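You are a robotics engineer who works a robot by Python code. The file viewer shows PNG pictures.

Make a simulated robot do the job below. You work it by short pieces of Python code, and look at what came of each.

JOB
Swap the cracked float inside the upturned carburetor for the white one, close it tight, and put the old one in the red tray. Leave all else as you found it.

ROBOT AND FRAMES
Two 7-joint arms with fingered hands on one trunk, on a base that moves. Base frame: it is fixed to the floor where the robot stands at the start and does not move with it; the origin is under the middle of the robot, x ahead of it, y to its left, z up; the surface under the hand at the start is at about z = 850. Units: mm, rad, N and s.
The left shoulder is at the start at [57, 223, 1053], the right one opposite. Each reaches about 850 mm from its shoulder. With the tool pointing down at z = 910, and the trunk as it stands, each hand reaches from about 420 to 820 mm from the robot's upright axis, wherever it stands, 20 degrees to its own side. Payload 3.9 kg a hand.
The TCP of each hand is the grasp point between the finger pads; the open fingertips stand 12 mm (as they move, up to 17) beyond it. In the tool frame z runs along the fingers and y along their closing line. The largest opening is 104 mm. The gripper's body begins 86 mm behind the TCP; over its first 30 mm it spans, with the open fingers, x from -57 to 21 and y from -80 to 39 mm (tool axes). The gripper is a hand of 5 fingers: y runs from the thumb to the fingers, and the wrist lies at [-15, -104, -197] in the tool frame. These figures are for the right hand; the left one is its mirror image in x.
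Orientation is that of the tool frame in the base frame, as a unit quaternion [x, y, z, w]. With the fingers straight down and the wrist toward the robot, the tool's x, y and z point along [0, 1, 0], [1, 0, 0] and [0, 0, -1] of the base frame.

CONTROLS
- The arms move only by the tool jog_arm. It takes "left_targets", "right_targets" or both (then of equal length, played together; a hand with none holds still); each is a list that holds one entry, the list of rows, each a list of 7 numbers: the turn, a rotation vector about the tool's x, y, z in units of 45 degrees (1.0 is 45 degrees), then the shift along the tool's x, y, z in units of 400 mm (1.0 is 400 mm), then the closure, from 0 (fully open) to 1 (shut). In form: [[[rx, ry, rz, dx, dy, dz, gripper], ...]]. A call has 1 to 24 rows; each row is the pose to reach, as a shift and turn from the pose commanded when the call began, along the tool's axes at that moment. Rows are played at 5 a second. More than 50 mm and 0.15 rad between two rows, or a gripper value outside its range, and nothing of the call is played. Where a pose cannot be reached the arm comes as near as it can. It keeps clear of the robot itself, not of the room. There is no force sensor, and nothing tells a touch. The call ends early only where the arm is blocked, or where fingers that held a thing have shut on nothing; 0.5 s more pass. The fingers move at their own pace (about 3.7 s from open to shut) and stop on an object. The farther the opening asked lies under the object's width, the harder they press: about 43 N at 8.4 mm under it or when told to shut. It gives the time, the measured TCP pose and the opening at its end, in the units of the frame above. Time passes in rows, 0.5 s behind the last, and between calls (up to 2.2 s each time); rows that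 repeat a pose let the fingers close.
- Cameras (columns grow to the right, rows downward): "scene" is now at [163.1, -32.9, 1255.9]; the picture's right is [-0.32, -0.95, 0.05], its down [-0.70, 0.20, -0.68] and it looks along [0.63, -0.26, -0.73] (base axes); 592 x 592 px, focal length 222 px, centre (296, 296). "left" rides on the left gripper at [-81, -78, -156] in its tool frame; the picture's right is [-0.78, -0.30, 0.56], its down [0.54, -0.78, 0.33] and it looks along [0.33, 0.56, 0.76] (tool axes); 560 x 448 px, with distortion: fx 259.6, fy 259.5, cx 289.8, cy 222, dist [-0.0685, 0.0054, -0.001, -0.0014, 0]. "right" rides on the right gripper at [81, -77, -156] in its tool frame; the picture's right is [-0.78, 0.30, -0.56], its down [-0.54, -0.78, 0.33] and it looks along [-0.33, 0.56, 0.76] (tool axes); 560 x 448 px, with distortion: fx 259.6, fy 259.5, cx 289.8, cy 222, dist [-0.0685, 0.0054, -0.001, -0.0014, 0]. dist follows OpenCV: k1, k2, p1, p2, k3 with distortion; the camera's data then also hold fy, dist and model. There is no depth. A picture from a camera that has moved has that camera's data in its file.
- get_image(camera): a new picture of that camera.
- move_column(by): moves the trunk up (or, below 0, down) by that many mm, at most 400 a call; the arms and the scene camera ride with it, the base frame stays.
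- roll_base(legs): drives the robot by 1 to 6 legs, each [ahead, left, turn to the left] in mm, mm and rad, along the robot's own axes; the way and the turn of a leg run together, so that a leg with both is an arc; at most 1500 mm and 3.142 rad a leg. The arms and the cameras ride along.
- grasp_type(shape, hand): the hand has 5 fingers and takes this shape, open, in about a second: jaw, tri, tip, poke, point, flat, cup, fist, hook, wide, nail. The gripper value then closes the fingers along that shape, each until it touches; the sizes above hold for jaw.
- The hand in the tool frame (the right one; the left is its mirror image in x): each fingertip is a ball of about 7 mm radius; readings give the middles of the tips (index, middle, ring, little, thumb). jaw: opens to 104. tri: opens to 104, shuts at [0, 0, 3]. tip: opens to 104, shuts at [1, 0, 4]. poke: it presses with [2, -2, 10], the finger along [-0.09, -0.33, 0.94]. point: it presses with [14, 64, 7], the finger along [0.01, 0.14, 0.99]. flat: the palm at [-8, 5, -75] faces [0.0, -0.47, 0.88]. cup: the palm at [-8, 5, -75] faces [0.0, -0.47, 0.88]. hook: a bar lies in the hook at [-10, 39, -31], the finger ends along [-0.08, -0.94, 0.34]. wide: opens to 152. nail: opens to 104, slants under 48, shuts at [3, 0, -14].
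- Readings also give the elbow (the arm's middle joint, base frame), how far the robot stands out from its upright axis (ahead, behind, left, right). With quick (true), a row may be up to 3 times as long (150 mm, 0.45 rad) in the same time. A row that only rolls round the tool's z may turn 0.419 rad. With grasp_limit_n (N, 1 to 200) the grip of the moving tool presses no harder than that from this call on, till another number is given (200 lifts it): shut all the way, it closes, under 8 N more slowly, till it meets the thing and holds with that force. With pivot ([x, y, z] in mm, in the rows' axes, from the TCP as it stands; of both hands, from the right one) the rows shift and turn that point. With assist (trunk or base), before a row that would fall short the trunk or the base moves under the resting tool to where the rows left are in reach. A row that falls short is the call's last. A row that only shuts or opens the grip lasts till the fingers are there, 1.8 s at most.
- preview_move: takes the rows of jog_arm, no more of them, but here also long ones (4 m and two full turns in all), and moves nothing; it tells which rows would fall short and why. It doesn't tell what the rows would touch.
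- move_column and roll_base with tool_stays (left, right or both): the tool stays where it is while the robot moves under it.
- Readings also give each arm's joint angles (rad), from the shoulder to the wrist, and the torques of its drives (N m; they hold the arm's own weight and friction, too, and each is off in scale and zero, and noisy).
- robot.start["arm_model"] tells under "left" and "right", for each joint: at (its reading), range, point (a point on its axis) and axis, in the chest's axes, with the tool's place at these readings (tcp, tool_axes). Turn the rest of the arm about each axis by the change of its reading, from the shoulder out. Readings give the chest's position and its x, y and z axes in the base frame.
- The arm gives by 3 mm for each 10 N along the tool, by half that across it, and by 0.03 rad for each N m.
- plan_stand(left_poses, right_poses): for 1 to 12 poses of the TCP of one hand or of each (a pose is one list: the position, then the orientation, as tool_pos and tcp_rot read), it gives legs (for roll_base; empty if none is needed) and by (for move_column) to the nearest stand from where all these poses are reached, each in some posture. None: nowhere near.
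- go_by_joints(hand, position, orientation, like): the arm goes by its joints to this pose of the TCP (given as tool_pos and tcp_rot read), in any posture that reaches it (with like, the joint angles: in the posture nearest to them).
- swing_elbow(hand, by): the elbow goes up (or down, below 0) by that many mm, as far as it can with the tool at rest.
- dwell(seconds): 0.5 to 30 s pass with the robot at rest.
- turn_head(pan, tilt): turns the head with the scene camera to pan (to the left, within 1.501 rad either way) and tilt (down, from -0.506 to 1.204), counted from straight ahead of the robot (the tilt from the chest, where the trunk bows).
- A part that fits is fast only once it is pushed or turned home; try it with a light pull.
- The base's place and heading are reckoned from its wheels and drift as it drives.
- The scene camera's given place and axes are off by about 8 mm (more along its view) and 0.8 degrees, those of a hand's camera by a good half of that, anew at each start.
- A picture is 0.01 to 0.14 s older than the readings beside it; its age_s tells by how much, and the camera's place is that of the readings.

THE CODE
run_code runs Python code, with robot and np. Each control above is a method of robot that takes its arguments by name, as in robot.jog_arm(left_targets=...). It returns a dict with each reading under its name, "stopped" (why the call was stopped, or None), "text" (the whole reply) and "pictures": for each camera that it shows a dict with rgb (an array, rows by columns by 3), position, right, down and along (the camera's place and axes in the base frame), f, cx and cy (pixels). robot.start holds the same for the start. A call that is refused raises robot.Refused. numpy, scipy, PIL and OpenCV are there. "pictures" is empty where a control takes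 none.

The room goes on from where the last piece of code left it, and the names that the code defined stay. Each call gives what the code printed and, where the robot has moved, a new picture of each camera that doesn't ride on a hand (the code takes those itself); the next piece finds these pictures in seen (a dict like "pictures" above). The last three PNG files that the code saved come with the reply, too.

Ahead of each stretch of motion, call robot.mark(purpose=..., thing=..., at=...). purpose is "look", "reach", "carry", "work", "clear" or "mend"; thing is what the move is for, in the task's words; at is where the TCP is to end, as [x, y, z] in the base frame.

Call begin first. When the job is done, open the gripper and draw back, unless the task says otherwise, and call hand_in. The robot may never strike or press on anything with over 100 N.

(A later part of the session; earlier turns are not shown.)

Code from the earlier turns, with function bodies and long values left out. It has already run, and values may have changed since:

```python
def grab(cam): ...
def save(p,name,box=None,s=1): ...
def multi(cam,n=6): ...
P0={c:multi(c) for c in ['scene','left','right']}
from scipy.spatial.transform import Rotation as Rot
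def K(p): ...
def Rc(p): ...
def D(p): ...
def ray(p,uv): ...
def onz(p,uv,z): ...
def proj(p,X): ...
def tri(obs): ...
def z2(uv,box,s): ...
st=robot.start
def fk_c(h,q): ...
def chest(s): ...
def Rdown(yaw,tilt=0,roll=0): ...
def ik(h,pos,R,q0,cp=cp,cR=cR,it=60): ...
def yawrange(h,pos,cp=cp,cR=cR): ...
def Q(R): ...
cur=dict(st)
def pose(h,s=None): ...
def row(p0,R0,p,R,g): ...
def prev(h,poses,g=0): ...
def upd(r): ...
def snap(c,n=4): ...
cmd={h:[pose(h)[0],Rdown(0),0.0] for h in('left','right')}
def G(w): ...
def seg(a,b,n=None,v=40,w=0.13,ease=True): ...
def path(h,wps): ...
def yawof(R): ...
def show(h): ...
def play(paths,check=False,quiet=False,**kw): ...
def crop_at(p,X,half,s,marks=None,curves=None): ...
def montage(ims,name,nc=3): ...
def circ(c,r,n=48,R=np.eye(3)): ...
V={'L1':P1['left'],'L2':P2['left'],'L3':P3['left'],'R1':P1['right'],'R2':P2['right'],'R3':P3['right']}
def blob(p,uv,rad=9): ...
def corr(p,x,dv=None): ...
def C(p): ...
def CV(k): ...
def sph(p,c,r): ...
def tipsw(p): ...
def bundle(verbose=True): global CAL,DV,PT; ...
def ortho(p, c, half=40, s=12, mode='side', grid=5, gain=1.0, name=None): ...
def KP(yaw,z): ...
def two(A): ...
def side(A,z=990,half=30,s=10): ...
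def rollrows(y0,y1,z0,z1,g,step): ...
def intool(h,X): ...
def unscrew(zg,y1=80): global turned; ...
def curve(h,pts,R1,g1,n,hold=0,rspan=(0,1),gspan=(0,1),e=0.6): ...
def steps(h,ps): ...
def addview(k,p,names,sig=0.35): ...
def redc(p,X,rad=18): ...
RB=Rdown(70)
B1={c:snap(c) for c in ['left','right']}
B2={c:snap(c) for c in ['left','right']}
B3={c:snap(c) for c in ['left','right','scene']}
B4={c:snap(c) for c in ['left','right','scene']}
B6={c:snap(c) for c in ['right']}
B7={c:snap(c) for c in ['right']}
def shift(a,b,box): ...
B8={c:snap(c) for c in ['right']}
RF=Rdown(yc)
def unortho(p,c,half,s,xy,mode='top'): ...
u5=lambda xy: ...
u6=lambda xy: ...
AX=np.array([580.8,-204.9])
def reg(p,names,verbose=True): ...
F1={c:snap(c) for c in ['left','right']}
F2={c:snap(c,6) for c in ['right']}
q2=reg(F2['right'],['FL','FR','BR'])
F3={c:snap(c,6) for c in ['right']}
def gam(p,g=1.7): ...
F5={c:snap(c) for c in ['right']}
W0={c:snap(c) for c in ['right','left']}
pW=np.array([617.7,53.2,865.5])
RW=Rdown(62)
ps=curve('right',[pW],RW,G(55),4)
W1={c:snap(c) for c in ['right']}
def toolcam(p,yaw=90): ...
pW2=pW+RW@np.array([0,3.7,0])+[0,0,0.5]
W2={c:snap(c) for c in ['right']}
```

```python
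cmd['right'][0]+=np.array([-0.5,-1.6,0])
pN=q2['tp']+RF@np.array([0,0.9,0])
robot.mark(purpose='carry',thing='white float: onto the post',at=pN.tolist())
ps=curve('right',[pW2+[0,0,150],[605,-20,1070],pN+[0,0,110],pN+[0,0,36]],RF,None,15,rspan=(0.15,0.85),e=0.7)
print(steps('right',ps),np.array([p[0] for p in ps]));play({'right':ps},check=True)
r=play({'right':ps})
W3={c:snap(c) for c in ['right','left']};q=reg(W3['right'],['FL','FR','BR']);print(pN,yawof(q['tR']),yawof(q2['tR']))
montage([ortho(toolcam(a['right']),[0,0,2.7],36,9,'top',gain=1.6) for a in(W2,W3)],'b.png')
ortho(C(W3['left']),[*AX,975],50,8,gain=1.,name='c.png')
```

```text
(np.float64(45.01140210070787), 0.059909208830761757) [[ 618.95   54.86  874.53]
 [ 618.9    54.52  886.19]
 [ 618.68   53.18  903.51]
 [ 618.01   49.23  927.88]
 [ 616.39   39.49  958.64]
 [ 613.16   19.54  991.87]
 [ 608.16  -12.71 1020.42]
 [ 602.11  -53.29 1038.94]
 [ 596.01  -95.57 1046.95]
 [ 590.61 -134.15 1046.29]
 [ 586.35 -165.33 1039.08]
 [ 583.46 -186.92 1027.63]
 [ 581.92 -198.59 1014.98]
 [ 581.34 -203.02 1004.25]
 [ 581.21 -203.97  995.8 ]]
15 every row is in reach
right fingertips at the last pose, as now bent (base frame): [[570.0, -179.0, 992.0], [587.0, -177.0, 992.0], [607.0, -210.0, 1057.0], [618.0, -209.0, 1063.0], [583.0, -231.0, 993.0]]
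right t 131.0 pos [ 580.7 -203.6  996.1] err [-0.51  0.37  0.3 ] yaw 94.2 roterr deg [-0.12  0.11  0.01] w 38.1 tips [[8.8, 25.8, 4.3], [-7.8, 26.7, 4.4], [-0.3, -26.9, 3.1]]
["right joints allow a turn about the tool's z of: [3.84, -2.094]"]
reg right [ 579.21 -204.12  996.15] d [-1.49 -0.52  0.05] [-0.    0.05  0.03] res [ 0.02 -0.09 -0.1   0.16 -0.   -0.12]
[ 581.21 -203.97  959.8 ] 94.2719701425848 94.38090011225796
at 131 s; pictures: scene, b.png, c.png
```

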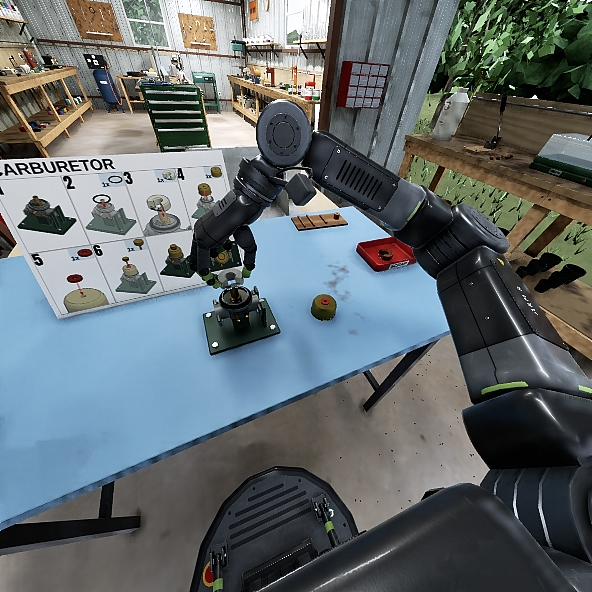

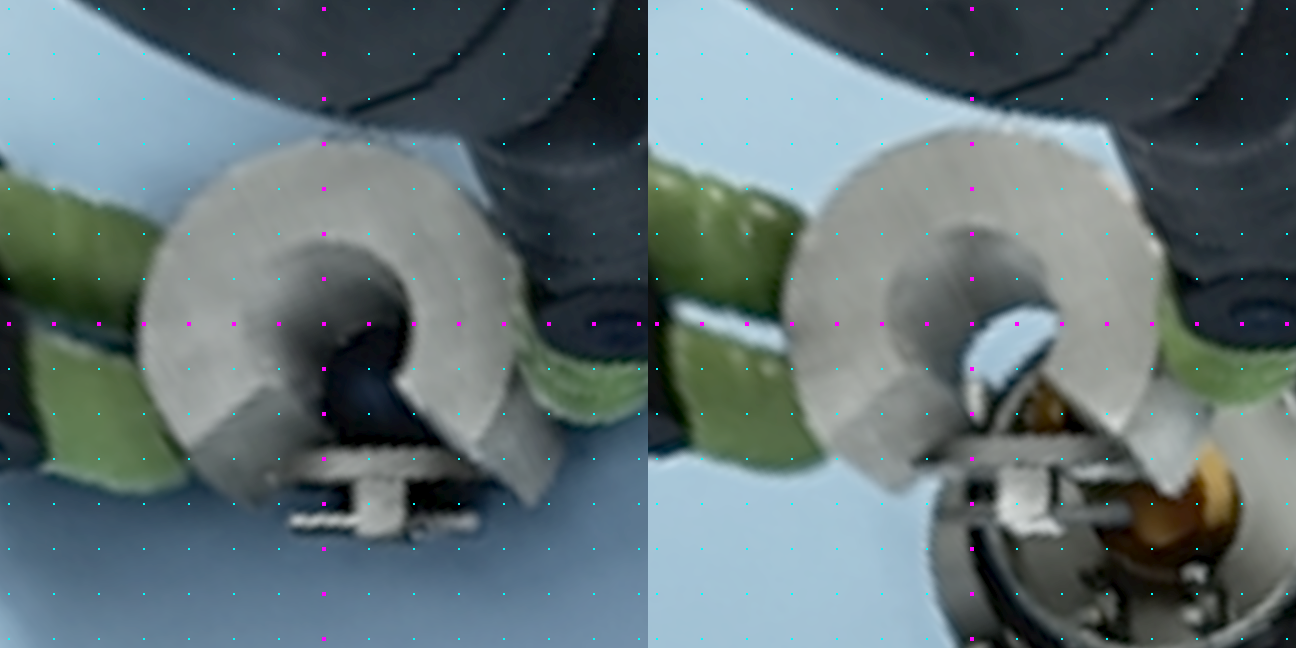

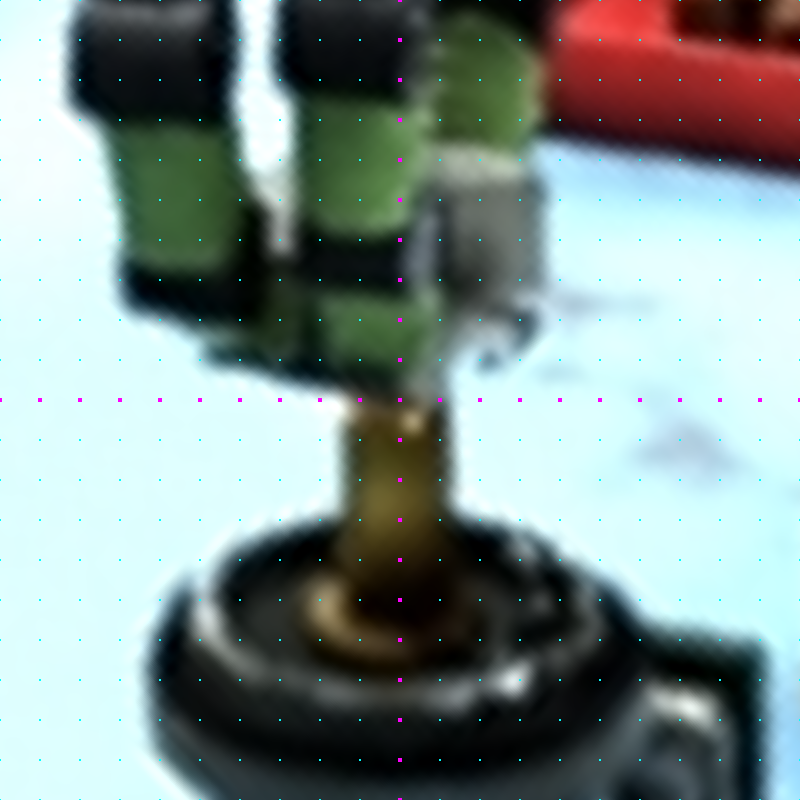

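```python
MOUNT={}
for h in('left','right'):
    r=robot.get_image(camera=h);p=r['pictures'][h]
    print([k for k in r.keys()][:8],r.get(h+'_tool_pos'),cur[h+'_tool_pos'])
for k,p in V.items(): print(k,p['tR'].T@(p['position']-p['tp']),np.degrees(Rot.from_matrix(p['tR'].T@Rc(p)).as_rotvec()))
for k,a in dict(F1=F1,F2=F2,F3=F3,F5=F5,W1=W1,W2=W2,W3=W3).items(): p=a['right'];print(k,p['tR'].T@(p['position']-p['tp']),np.degrees(Rot.from_matrix(p['tR'].T@Rc(p)).as_rotvec()))
for h in('left','right'):
    tp,tR=pose(h,st);p=P0[h];print(h,tR.T@(p['position']-tp),np.degrees(Rot.from_matrix(tR.T@Rc(p)).as_rotvec()))
```

```text
['stopped', 'text', 'taken', 'pictures'] None [479.2, 170.8, 1019.5]
['stopped', 'text', 'taken', 'pictures'] None [580.7, -203.6, 996.1]
L1 [ -80.84  -77.57 -157.41] [ -38.43  -38.62 -143.66]
L2 [ -80.56  -78.23 -154.11] [ -38.66  -38.54 -143.58]
L3 [ -82.76  -76.55 -155.57] [ -38.6   -38.38 -143.73]
R1 [  80.78  -80.22 -156.7 ] [-38.55  38.44 143.64]
R2 [  81.41  -78.4  -155.79] [-38.66  38.68 143.65]
R3 [  80.33  -76.81 -155.46] [-38.85  38.51 143.66]
R4 [  80.9   -77.18 -155.02] [-38.68  38.56 143.64]
L4 [ -80.06  -77.2  -155.8 ] [ -38.58  -38.61 -143.57]
L5 [ -83.19  -78.45 -155.05] [ -38.72  -38.33 -143.53]
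L6 [ -82.27  -77.17 -154.39] [ -38.74  -38.32 -143.51]
L7 [ -80.8   -76.92 -155.46] [ -38.52  -38.5  -143.56]
R5 [  81.8   -77.35 -156.26] [-38.41  38.51 143.79]
R6 [  80.89  -78.16 -154.93] [-38.63  38.5  143.6 ]
F1 [  81.9   -77.13 -156.18] [-38.73  38.55 143.53]
F2 [  81.9   -77.13 -156.08] [-38.74  38.55 143.52]
F3 [  81.16  -77.99 -156.58] [-38.83  38.53 143.46]
F5 [  82.05  -77.12 -157.12] [-38.67  38.46 143.61]
W1 [  81.35  -76.08 -156.78] [-38.41  38.47 143.59]
W2 [  80.33  -77.57 -155.87] [-38.58  38.42 143.55]
W3 [  79.34  -77.37 -155.89] [-38.78  38.51 143.57]
left [ -80.58  -78.27 -154.98] [ -38.59  -38.58 -143.43]
right [  81.4  -77.  -156.3] [-38.53  38.57 143.52]
at 131 s; pictures: none, as the robot has not moved
```

```python
MOUNT={'left':(np.array([-81.2,-77.5,-155.8]),Rot.from_rotvec(np.radians([-38.62,-38.5,-143.6])).as_matrix()),'right':(np.array([81.2,-77.5,-155.8]),Rot.from_rotvec(np.radians([-38.62,38.5,143.6])).as_matrix())}
def fuse(p):
    if p.get('fused') or 'hand' not in p: return p
    t,M=MOUNT[p['hand']];R2=Rot.from_matrix(Rc(p)).as_matrix()@M.T;tp2=p['position']-R2@t
    R=Rot.from_matrix([R2,p['tR']]).mean().as_matrix();tp=(tp2+p['tp'])/2
    p['tp'],p['tR']=tp,R;p['position']=tp+R@t;p['right'],p['down'],p['along']=(R@M).T;p['fused']=True
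    return p
for name,val in list(globals().items()):
    if isinstance(val,dict) and name not in('CAL','MOUNT','cmd','AM'):
        for c in('left','right'):
            if isinstance(val.get(c),dict) and 'tp' in val[c]: fuse(val[c])
def snap(c,n=4):
    p=multi(c,n)
    if c!='scene':
        p['hand']=c;p['tp'],p['tR']=pose(c);p['tips']=np.array(cur[c+'_fingertips']);fuse(p)
    return p
bundle()
q2=reg(F2['right'],['FL','FR','BR']);q3=reg(F3['right'],['FL','FR','BR']);q=reg(W3['right'],['FL','FR','BR'])
montage([ortho(toolcam(a['right']),[0,0,2.7],30,10,'top',gain=1.6) for a in(F2,F5,W2,W3)],'b.png',2)
```

```text
left [-3.68 -1.02  3.67] [ 0.03 -0.3  -0.13] sd [0.69 0.55 0.6 ]
right [-0.73  0.56 -0.67] [-0.07 -0.82 -0.15] sd [0.78 0.65 0.62]
BL [ 617.54 -140.64  865.73] [0.31 0.33 0.59]
BR [ 626.84 -262.81  865.67] [0.32 0.32 0.59]
FL [ 535.62 -147.11  865.64] [0.3  0.31 0.59]
FR [ 545.01 -269.36  865.64] [0.3  0.29 0.56]
fcL [ 566.81 -190.45  961.48] [0.8  1.22 1.14]
fcR [ 568.63 -224.21  965.9 ] [0.68 0.85 0.94]
knob [ 580.96 -204.64  994.53] [0.32 0.32 0.57]
post [ 580.87 -205.37  972.5 ] [0.56 0.7  0.78]
sBL [701.2  158.04 859.41] [2.9  6.41 4.07]
sBR [ 738.86 -251.92  851.92] [1.57 0.91 3.44]
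sTR [ 888.12 -241.68 1114.86] [2.88 1.16 1.68]
sock [ 975.55 -636.45  878.7 ] [5.25 4.64 4.81]
tc [ 438.93 -819.59  846.13] [1.93 6.26 5.47]
washer [ 580.78 -204.11  978.22] [0.4  0.43 0.7 ]
rms 0.573250373010862 [('R2', 'sBL', array([-0.84,  2.03]))]
L1 [ 0.05  0.08 -0.23] [-0.03 -0.04  0.02]
L2 [ 0.08 -0.24  0.28] [-0.04  0.03  0.04]
L3 [ 0.2  -0.15 -0.56] [ 0.06 -0.05  0.  ]
L4 [-0.42  0.3   0.29] [ 0.09  0.04 -0.02]
L5 [-0.14 -0.38  0.08] [-0.03 -0.01 -0.04]
L6 [-0.03 -0.32 -0.05] [-0.04  0.01  0.03]
L7 [-0.02  0.04 -0.14] [ 0.04  0.04 -0.01]
R1 [-0.14 -0.02  0.08] [-0.01  0.02 -0.  ]
R2 [0.11 0.12 0.13] [-0.02 -0.01 -0.02]
R3 [-0.01 -0.15 -0.28] [-0.04 -0.    0.01]
R4 [-0.19  0.23  0.11] [ 0.01  0.05 -0.02]
R5 [0.65 0.43 0.03] [ 0.06 -0.02  0.01]
R6 [-0.08  0.08  0.2 ] [ 0.01 -0.04  0.04]
reg right [ 580.45 -204.43  960.16] d [-0.4  -0.49 -0.19] [0.   0.01 0.05] res [ 0.05 -0.01 -0.08  0.19  0.01 -0.19]
reg right [ 580.44 -204.94  965.27] d [-1.09 -1.24 -0.89] [-0.02  0.02  0.06] res [-0.03  0.03 -0.07  0.18 -0.01 -0.19]
reg right [ 581.01 -203.81  996.4 ] d [-0.78 -0.39  0.16] [-0.    0.03  0.04] res [ 0.02 -0.07 -0.09  0.17  0.03 -0.14]
at 131 s; pictures: b.png
```

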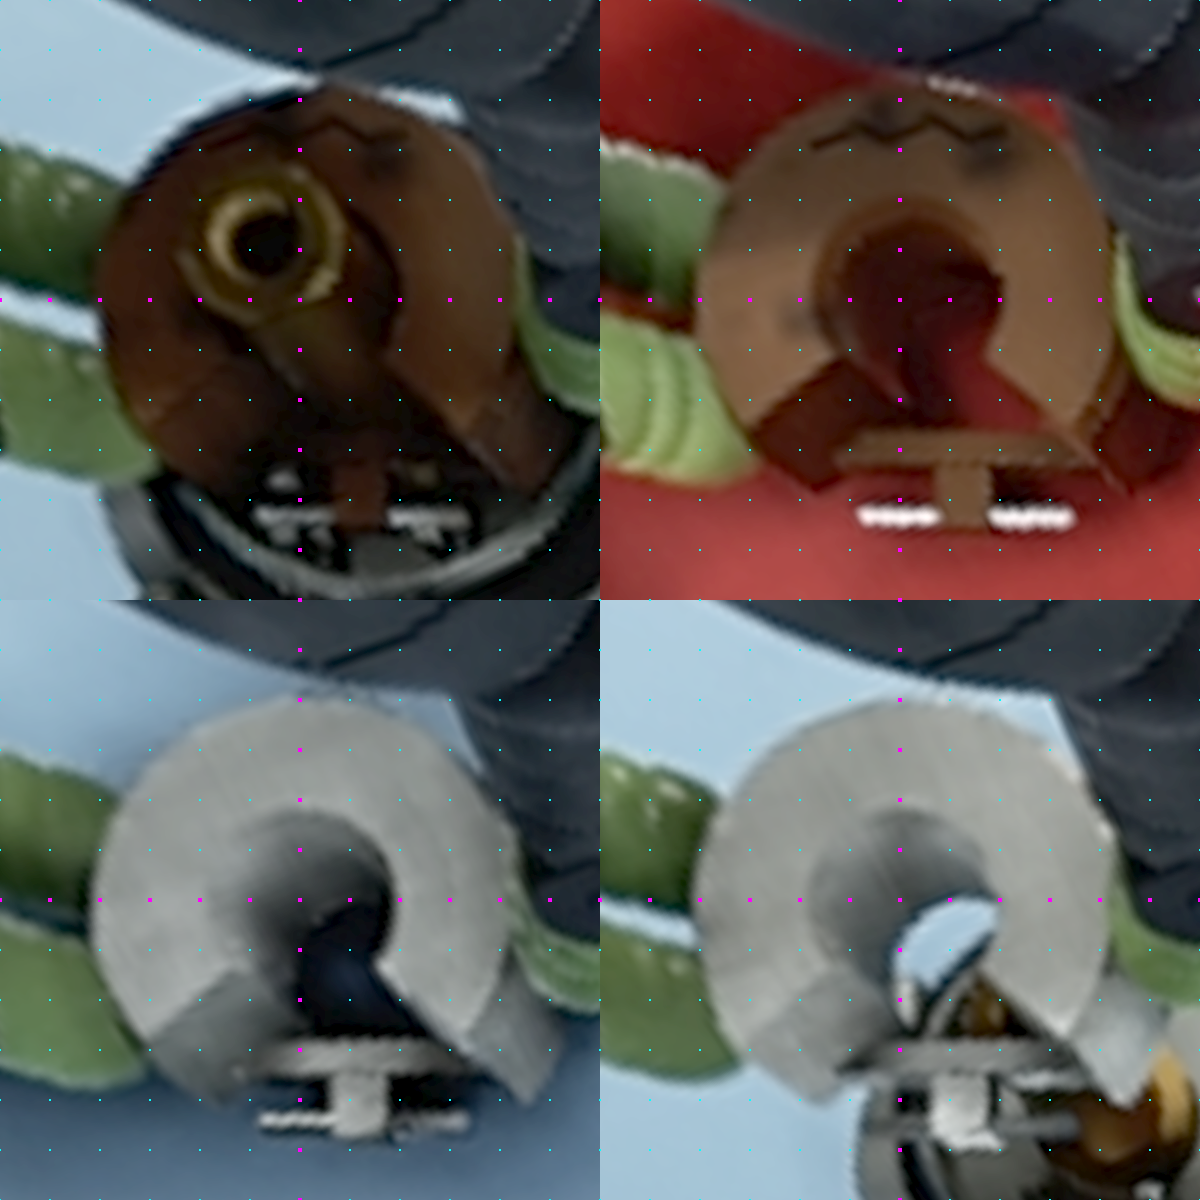

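```python
pN=np.array([581.2,-204.8,960.16])
cmd['right'][0]+=np.array([-0.2,0.15,0.4])
r=play({'right':[[pN+[0,0,dz],RF,G(32)] for dz in(33,28,23,17,12,8)]})
W4={c:snap(c) for c in ['right','left']};q=reg(W4['right'],['FL','FR','BR']);print(cur['right_joint torques'])
montage([crop_at(gam(a['right']),(275,275),50,7)[0] for a in(F3,W4)],'a.png')
```

```text
right t 132.5 pos [ 581.2 -206.   968.5] err [ 0.   -1.2   0.34] yaw 94.2 roterr deg [-0.12  0.11  0.01] w 38.1 tips [[8.8, 25.8, 4.3], [-7.8, 26.7, 4.4], [1.0, -26.6, 3.8]]
["right joints allow a turn about the tool's z of: [3.84, -2.269]"]
reg right [ 581.11 -205.28  967.59] d [-0.09  0.31 -0.53] [0.02 0.01 0.01] res [ 0.09  0.08 -0.08  0.11 -0.02 -0.2 ]
[23.82, 0.06, 7.09, -0.09, 0.45, 0.85, -0.02]
at 132 s; pictures: scene, a.png
```

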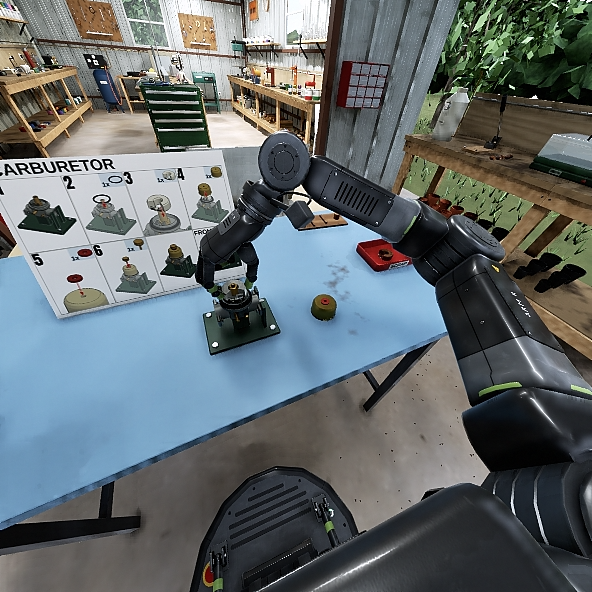

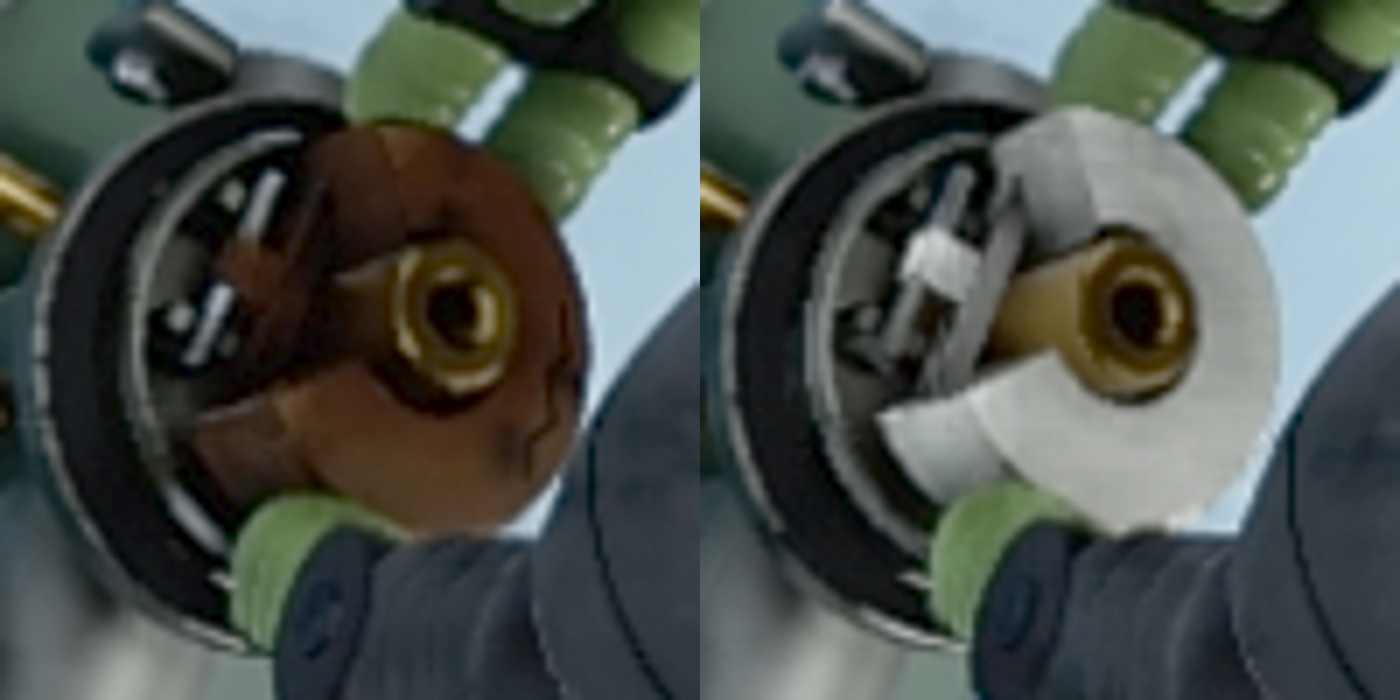

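```python
r=play({'right':[[pN+[0,0.3,dz],RF,G(32)] for dz in(5.5,3,1.2,0)]})
W5={c:snap(c,6) for c in ['right','left']};q=reg(W5['right'],['FL','FR','BR']);print(cur['right_joint torques'])
montage([crop_at(gam(a['right']),(275,275),50,7)[0] for a in(F2,W5)],'a.png')
montage([ortho(x,[*AX,962.5],33,10,'top',gain=1.6) for x in(q2,q)],'b.png')
```

```text
right t 133.9 pos [ 582.4 -204.6  961.1] err [ 1.2  -0.1   0.94] yaw 94.1 roterr deg [-0.12  0.11 -0.1 ] w 37.7 tips [[8.8, 25.8, 4.3], [-7.8, 26.7, 4.4], [1.0, -26.6, 3.8]]
["right joints allow a turn about the tool's z of: [3.84, -2.269]"]
reg right [ 581.27 -204.41  960.74] d [-0.87  0.44 -1.02] [0.02 0.02 0.02] res [ 0.1   0.11 -0.13  0.15 -0.01 -0.31]
[21.7, -0.47, 6.31, 0.29, 0.33, 0.88, 0.03]
at 134 s; pictures: scene, a.png, b.png
```

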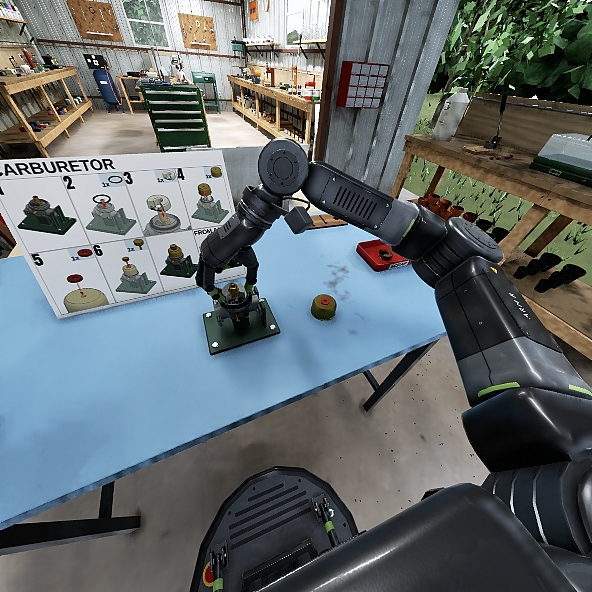

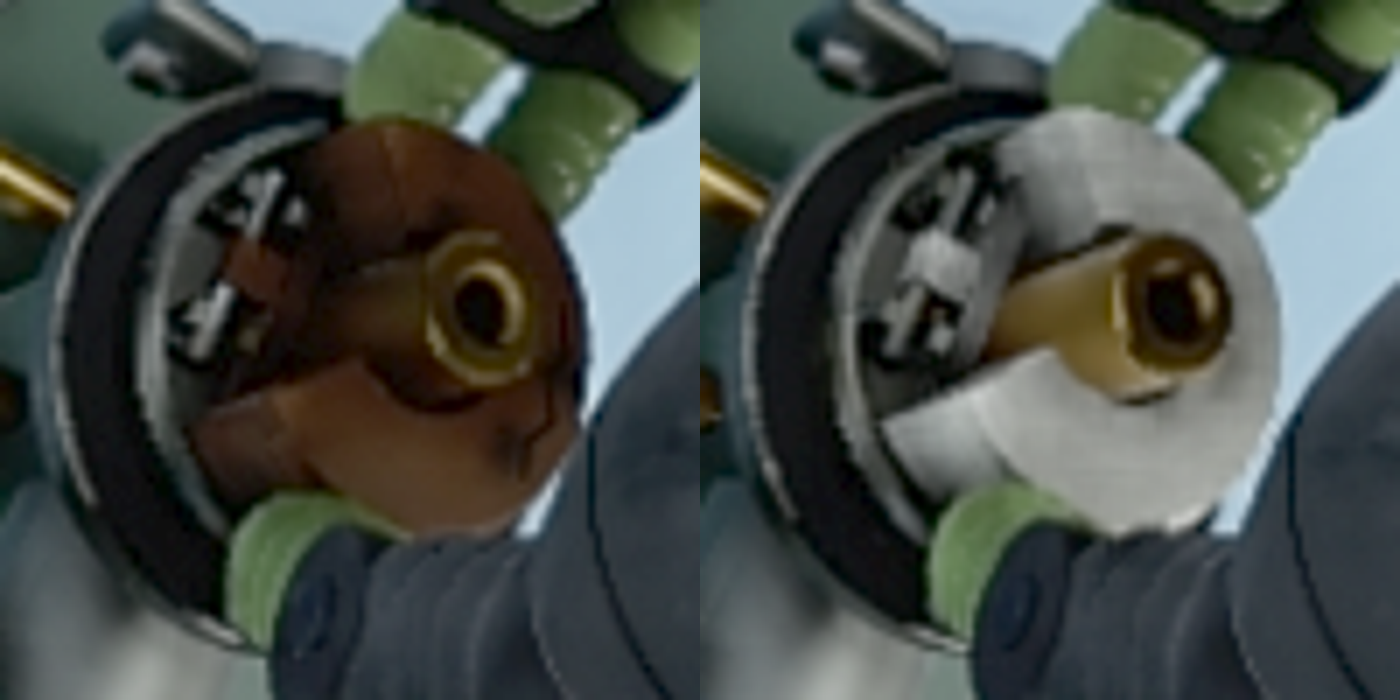

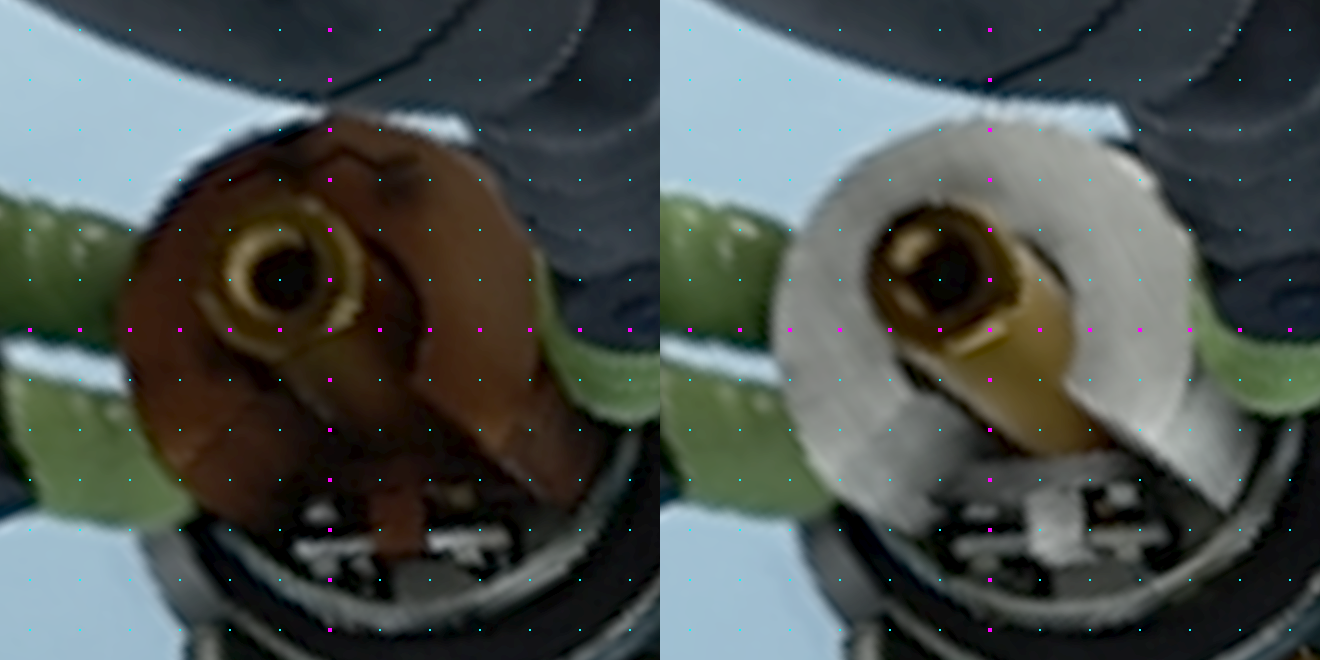

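```python
robot.mark(purpose='work',thing='white float: press home',at=pN.tolist())
r=play({'right':[[pN+[0,0,dz],RF,G(32)] for dz in(-1.5,-2.8)]})
W6={c:snap(c,6) for c in ['right']};q6=reg(W6['right'],['FL','FR','BR']);print(cur['right_joint torques'])
robot.mark(purpose='clear',thing='white float',at=(pN+[0,0,40]).tolist())
r=play({'right':[[pN+[0,0,-0.3],RF,G(36)],[pN+[0,0,-0.3],RF,G(56)]]})
W7={c:snap(c,6) for c in ['right']};q7=reg(W7['right'],['FL','FR','BR']);q1=reg(F1['right'],['FL','FR','BR'])
montage([ortho(x,[*AX,962.5],30,10,'top',gain=1.6) for x in(q1,q6,q7)],'b.png')
```

```text
right t 134.8 pos [ 582.3 -204.8  960.3] err [1.1  0.   2.94] yaw 94.2 roterr deg [0.11 0.   0.01] w 38.2 tips [[8.8, 25.8, 4.3], [-8.0, 26.0, 3.6], [1.0, -26.6, 3.8]]
["right joints allow a turn about the tool's z of: [3.84, -2.269]"]
reg right [ 581.12 -204.26  959.91] d [-0.86  0.23 -0.5 ] [ 0.04  0.03 -0.06] res [ 0.27  0.1  -0.22  0.12 -0.05 -0.25]
[18.85, -1.15, 3.77, 0.18, 0.2, 0.02, -0.04]
right t 136.5 pos [ 581.4 -205.6  957.5] err [ 0.2  -0.8  -2.36] yaw 94.2 roterr deg [-0.11 -0.    0.01] w 56.1 tips [[8.5, 34.0, 4.2], [-7.7, 35.3, 4.3], [0.2, -37.2, 2.9]]
["right joints allow a turn about the tool's z of: [3.84, -2.269]"]
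reg right [ 580.9  -205.05  958.53] d [-0.42  0.15  0.06] [0.03 0.03 0.03] res [ 0.13 -0.09 -0.04  0.24 -0.09 -0.21]
reg right [ 580.4  -204.52  960.09] d [-0.43 -0.58 -0.1 ] [0.02 0.03 0.03] res [ 0.13 -0.05 -0.09  0.25 -0.06 -0.23]
at 137 s; pictures: scene, b.png
```

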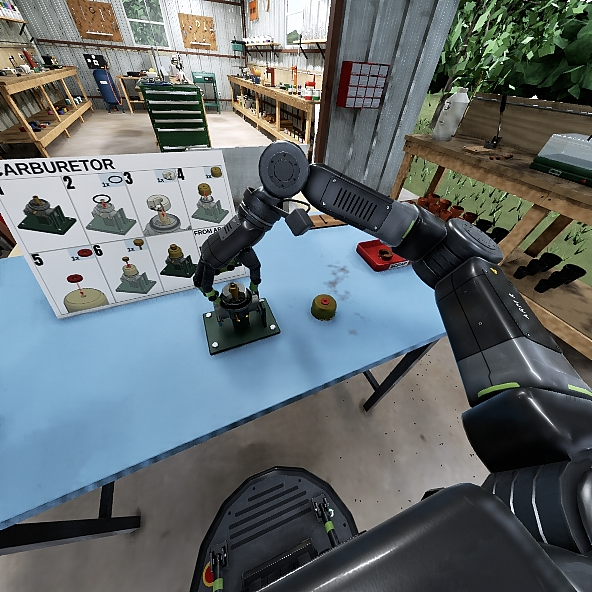

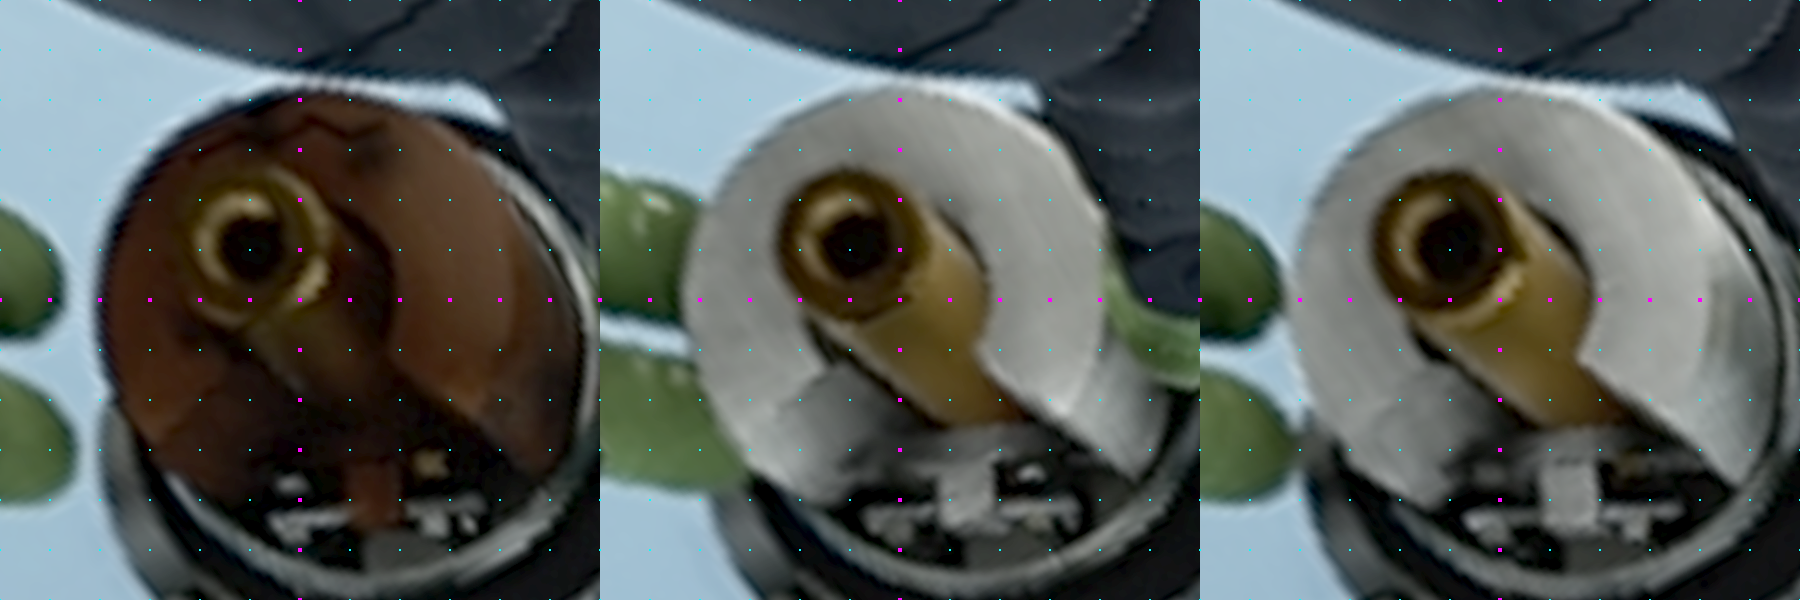

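```python
pT2=np.array([567,-399.5,869.2]);print(B7['right']['tp'],B6['right']['tp'],B8['right']['tp'])
robot.mark(purpose='reach',thing='carburetor float bowl',at=pT2.tolist())
ps=curve('right',[pN+[0,0,100],[578,-260,1060],pT2+[0,0,200],pT2+[0,0,110],pT2+[0,0,60],pT2],RB,G(78),16,rspan=(0.15,0.7),gspan=(0.1,0.5),e=0.7)
print(steps('right',ps),np.array([p[0] for p in ps]))
r=play({'right':ps})
G0={c:snap(c) for c in ['right','left','scene']}
montage([crop_at(a['right'],(275,275),60,5)[0] for a in(B1,B7,G0)],'a.png')
montage([ortho(C(a['right']),[*AX,955],36,10,gain=1.5) for a in(B7,G0)],'b.png')
def wash(p,zt=15.8):
    t=toolcam(p);uv=redc(p,p['tp']+[0,0,zt],22);X=onz(t,uv,zt);return Rdown(90).T@X
for a in(B2,B7,B8,G0):print(wash(a['right']))
```

```text
[ 566.8  -399.34  869.19] [ 566.67 -399.37  870.44] [ 566.47 -400.28  867.65]
(np.float64(39.10747702810522), 0.053575159000164685) [[ 581.19 -204.94  967.28]
 [ 581.15 -205.61  977.1 ]
 [ 581.01 -207.92  991.23]
 [ 580.55 -214.96 1010.07]
 [ 579.37 -232.39 1029.73]
 [ 577.29 -261.97 1042.11]
 [ 574.63 -298.54 1043.27]
 [ 571.85 -335.98 1032.32]
 [ 569.47 -367.43 1009.29]
 [ 567.96 -387.11  978.4 ]
 [ 567.28 -395.87  947.31]
 [ 567.06 -398.71  920.96]
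 [ 567.01 -399.38  900.8 ]
 [ 567.   -399.49  886.47]
 [ 567.   -399.5   876.62]
 [ 567.   -399.5   869.2 ]]
right t 140.3 pos [ 566.3 -399.8  869. ] err [-0.7 -0.3 -0.2] yaw 70.2 roterr deg [ 0.11 -0.02  0.19] w 78.9 tips [[9.1, 45.7, 4.0], [-8.6, 44.8, 3.5], [-0.5, -47.7, 2.7]]
["right joints allow a turn about the tool's z of: [2.967, -2.793]"]
[ -0.54  -0.13 -15.8 ]
[ -0.69  -0.25 -15.8 ]
[ -1.38   0.06 -15.8 ]
[ -0.67   0.12 -15.8 ]
at 140 s; pictures: scene, a.png, b.png
```

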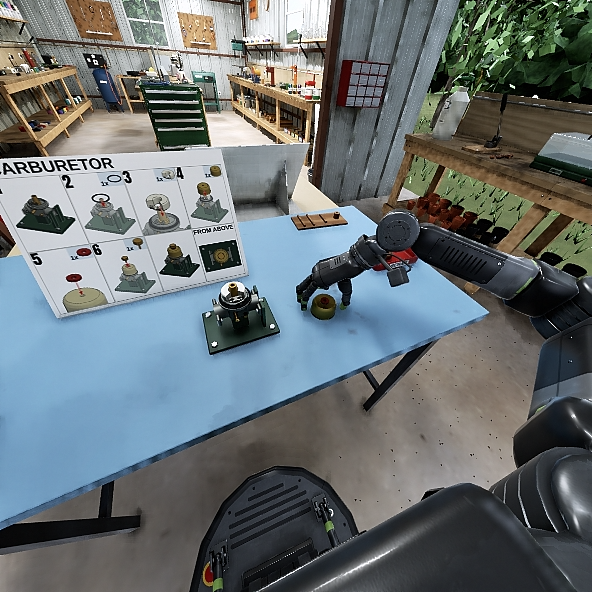

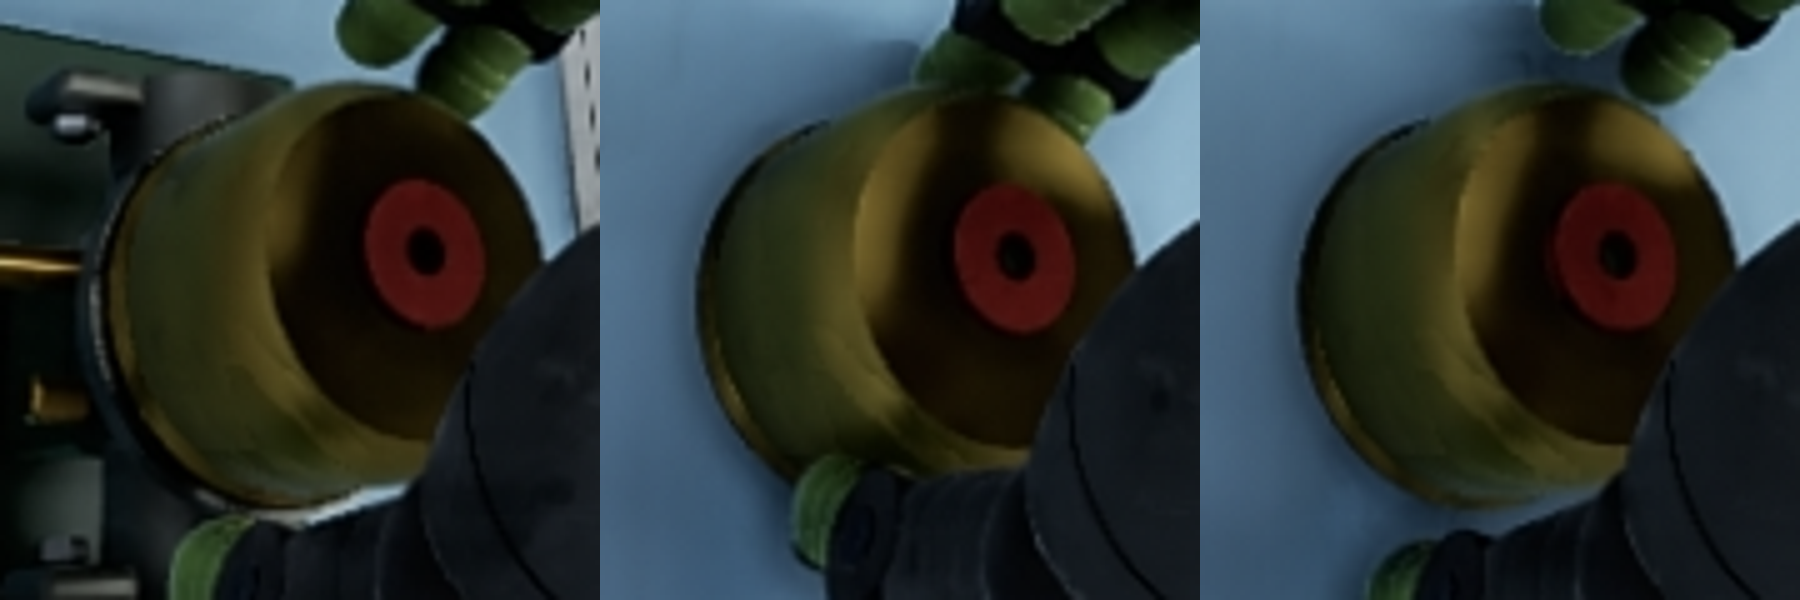

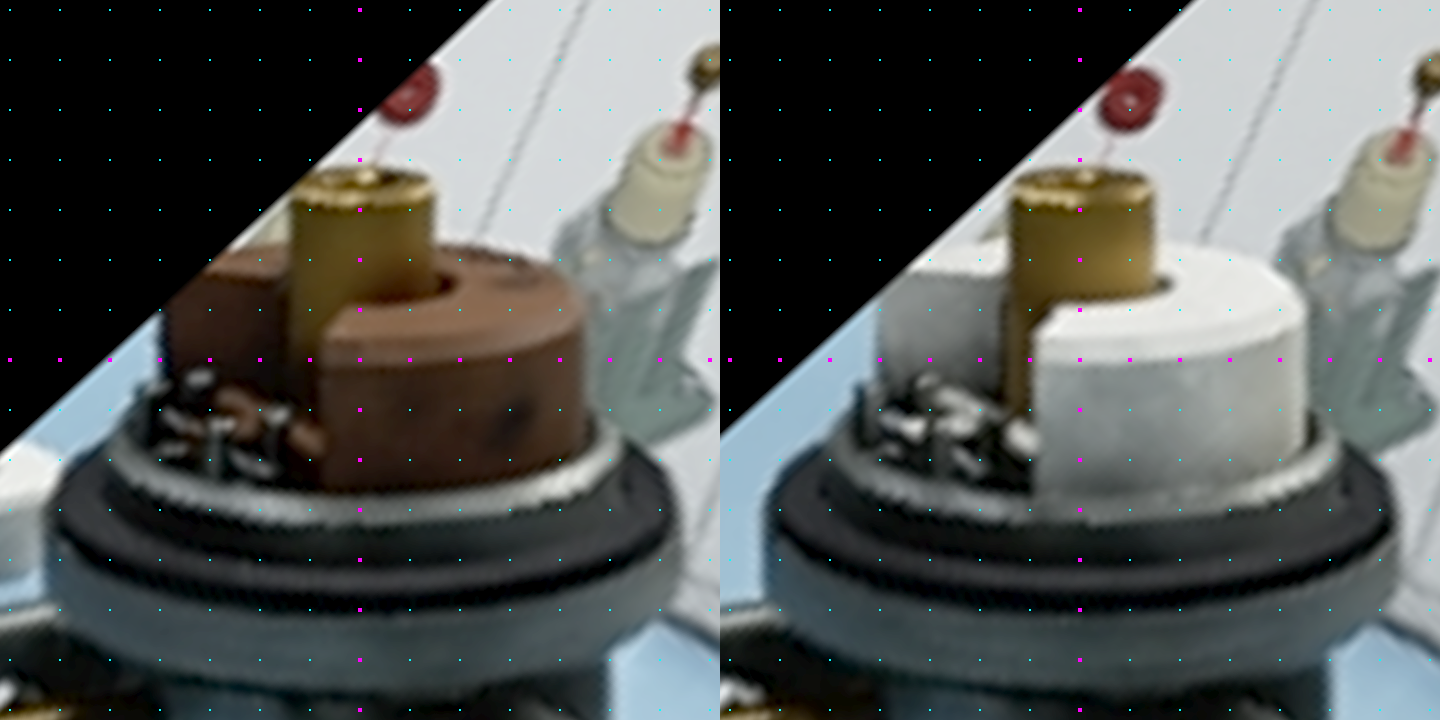

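```python
r=play({'right':[[pT2,RB,G(46)]]},grasp_limit_n=20)
G1={c:snap(c) for c in ['right']};print(wash(G1['right']))
qB=reg(B2['right'],['FL','FR']);reg(B3['right'],['FL','FR']);reg(B4['right'],['FL','FR'])
pB2=qB['tp'].copy()
robot.mark(purpose='carry',thing='carburetor float bowl: back onto the carburetor',at=pB2.tolist())
ps=curve('right',[pT2+[0,0,110],pT2+[0,10,200],[575,-290,1060],pB2+[0,0,90],pB2+[0,0,44]],RB,None,16,e=0.9)
print(steps('right',ps),np.array([p[0] for p in ps]))
r=play({'right':ps})
G2={c:snap(c) for c in ['right','left']};print(wash(G2['right']));q=reg(G2['right'],['FL','FR'])
montage([crop_at(G2['right'],(255,280),75,5)[0],ortho(C(G2['left']),[*AX,985],62.5,6,gain=1.2)],'a.png')
```

```text
right t 141.6 pos [ 567.3 -400.3  868.9] err [ 0.3 -0.8 -0.3] yaw 70.2 roterr deg [ 0.11 -0.02  0.19] w 48.9 tips [[10.5, 31.2, 4.1], [-8.9, 30.6, 3.6], [0.2, -36.0, 3.4]]
["right joints allow a turn about the tool's z of: [2.967, -2.793]"]
[ -0.46   0.7  -15.8 ]
reg right [ 581.18 -204.39  962.39] d [-0.01  0.6  -0.75] [ 0.02 -0.01 -0.04] res [ 0.06  0.1  -0.07 -0.11]
reg right [ 581.55 -204.43  971.33] d [-0.33 -0.02 -0.15] [ 0.01  0.01 -0.06] res [ 0.12  0.02 -0.12 -0.02]
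reg right [ 581.39 -204.11 1021.09] d [0.34 0.66 0.43] [ 0.03 -0.01 -0.01] res [ 0.04 -0.08  0.    0.02]
(np.float64(39.96278880336913), 0.0) [[ 567.   -399.5   871.83]
 [ 567.   -399.48  877.33]
 [ 567.   -399.35  888.11]
 [ 567.02 -398.79  905.8 ]
 [ 567.12 -396.9   930.89]
 [ 567.44 -391.49  962.48]
 [ 568.33 -378.28  997.3 ]
 [ 570.19 -352.23 1027.49]
 [ 572.87 -316.05 1044.25]
 [ 575.63 -279.11 1048.18]
 [ 577.99 -247.46 1044.01]
 [ 579.73 -224.09 1035.04]
 [ 580.73 -210.53 1023.89]
 [ 581.09 -205.53 1014.41]
 [ 581.17 -204.51 1009.02]
 [ 581.18 -204.39 1006.39]]
right t 145.5 pos [ 581.5 -203.9 1005. ] err [ 0.32  0.49 -1.39] yaw 70.2 roterr deg [ 0.11 -0.02  0.19] w 49.3 tips [[8.6, 31.1, 3.9], [-8.3, 31.4, 4.2], [0.2, -36.0, 3.4]]
["right joints allow a turn about the tool's z of: [3.491, -2.443]"]
[ -0.27   0.18 -15.8 ]
reg right [ 580.83 -204.9  1004.87] d [-0.27 -0.72  0.03] [-0.03  0.01  0.02] res [-0.05 -0.01  0.03  0.05]
at 145 s; pictures: scene, a.png
```

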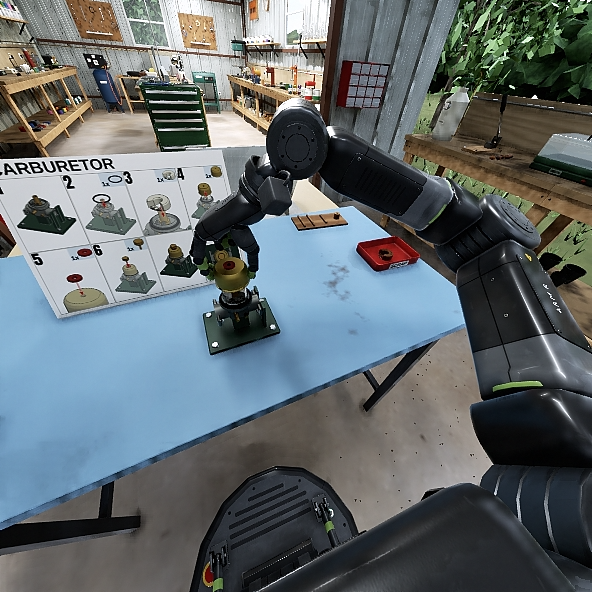

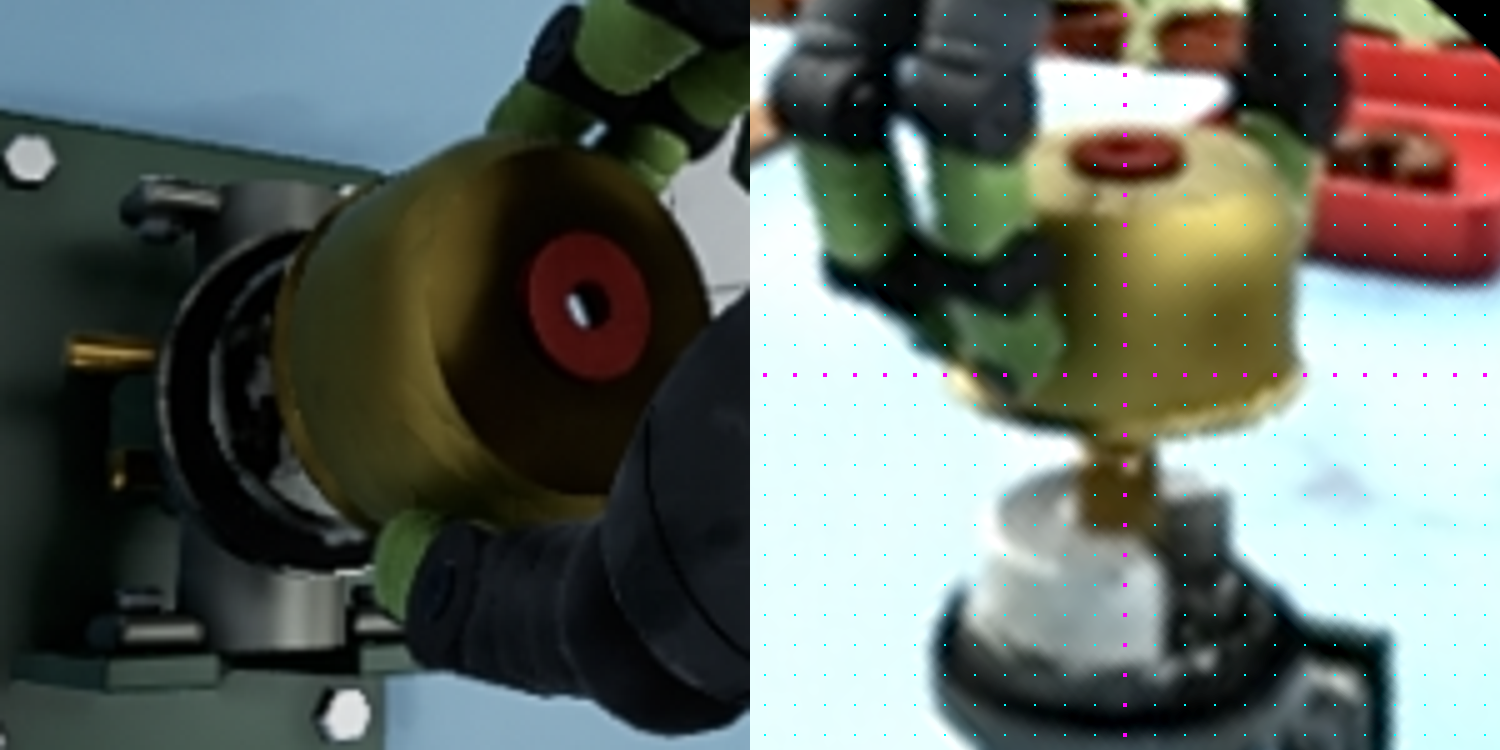

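```python
cmd['right'][0]+=np.array([-0.3,-0.45,-1.0]);pB2=np.array([581.3,-204.75,962.4])
r=play({'right':[[pB2+[0,0,dz],RB,G(46)] for dz in(39,32,24,16,11,8.5)]})
G3={c:snap(c) for c in ['right','left']};print(wash(G3['right']),cur['right_joint torques']);q=reg(G3['right'],['FL','FR'])
montage([crop_at(a['right'],(275,275),60,5)[0] for a in(B3,G3)],'a.png')
```

```text
right t 147.0 pos [ 582.2 -204.1  970.5] err [ 0.9   0.65 -0.4 ] yaw 70.2 roterr deg [ 0.11 -0.02  0.19] w 49.3 tips [[8.6, 31.1, 3.9], [-8.3, 31.4, 4.2], [0.2, -36.0, 3.4]]
["right joints allow a turn about the tool's z of: [3.491, -2.618]"]
[ -0.32   0.11 -15.8 ] [22.53, -0.64, 7.18, -0.98, -0.01, 1.0, -0.06]
reg right [ 581.68 -204.9   970.72] d [-0.51 -0.35 -0.26] [-0.01  0.01  0.02] res [-0.06  0.02  0.01  0.  ]
at 147 s; pictures: scene, a.png
```

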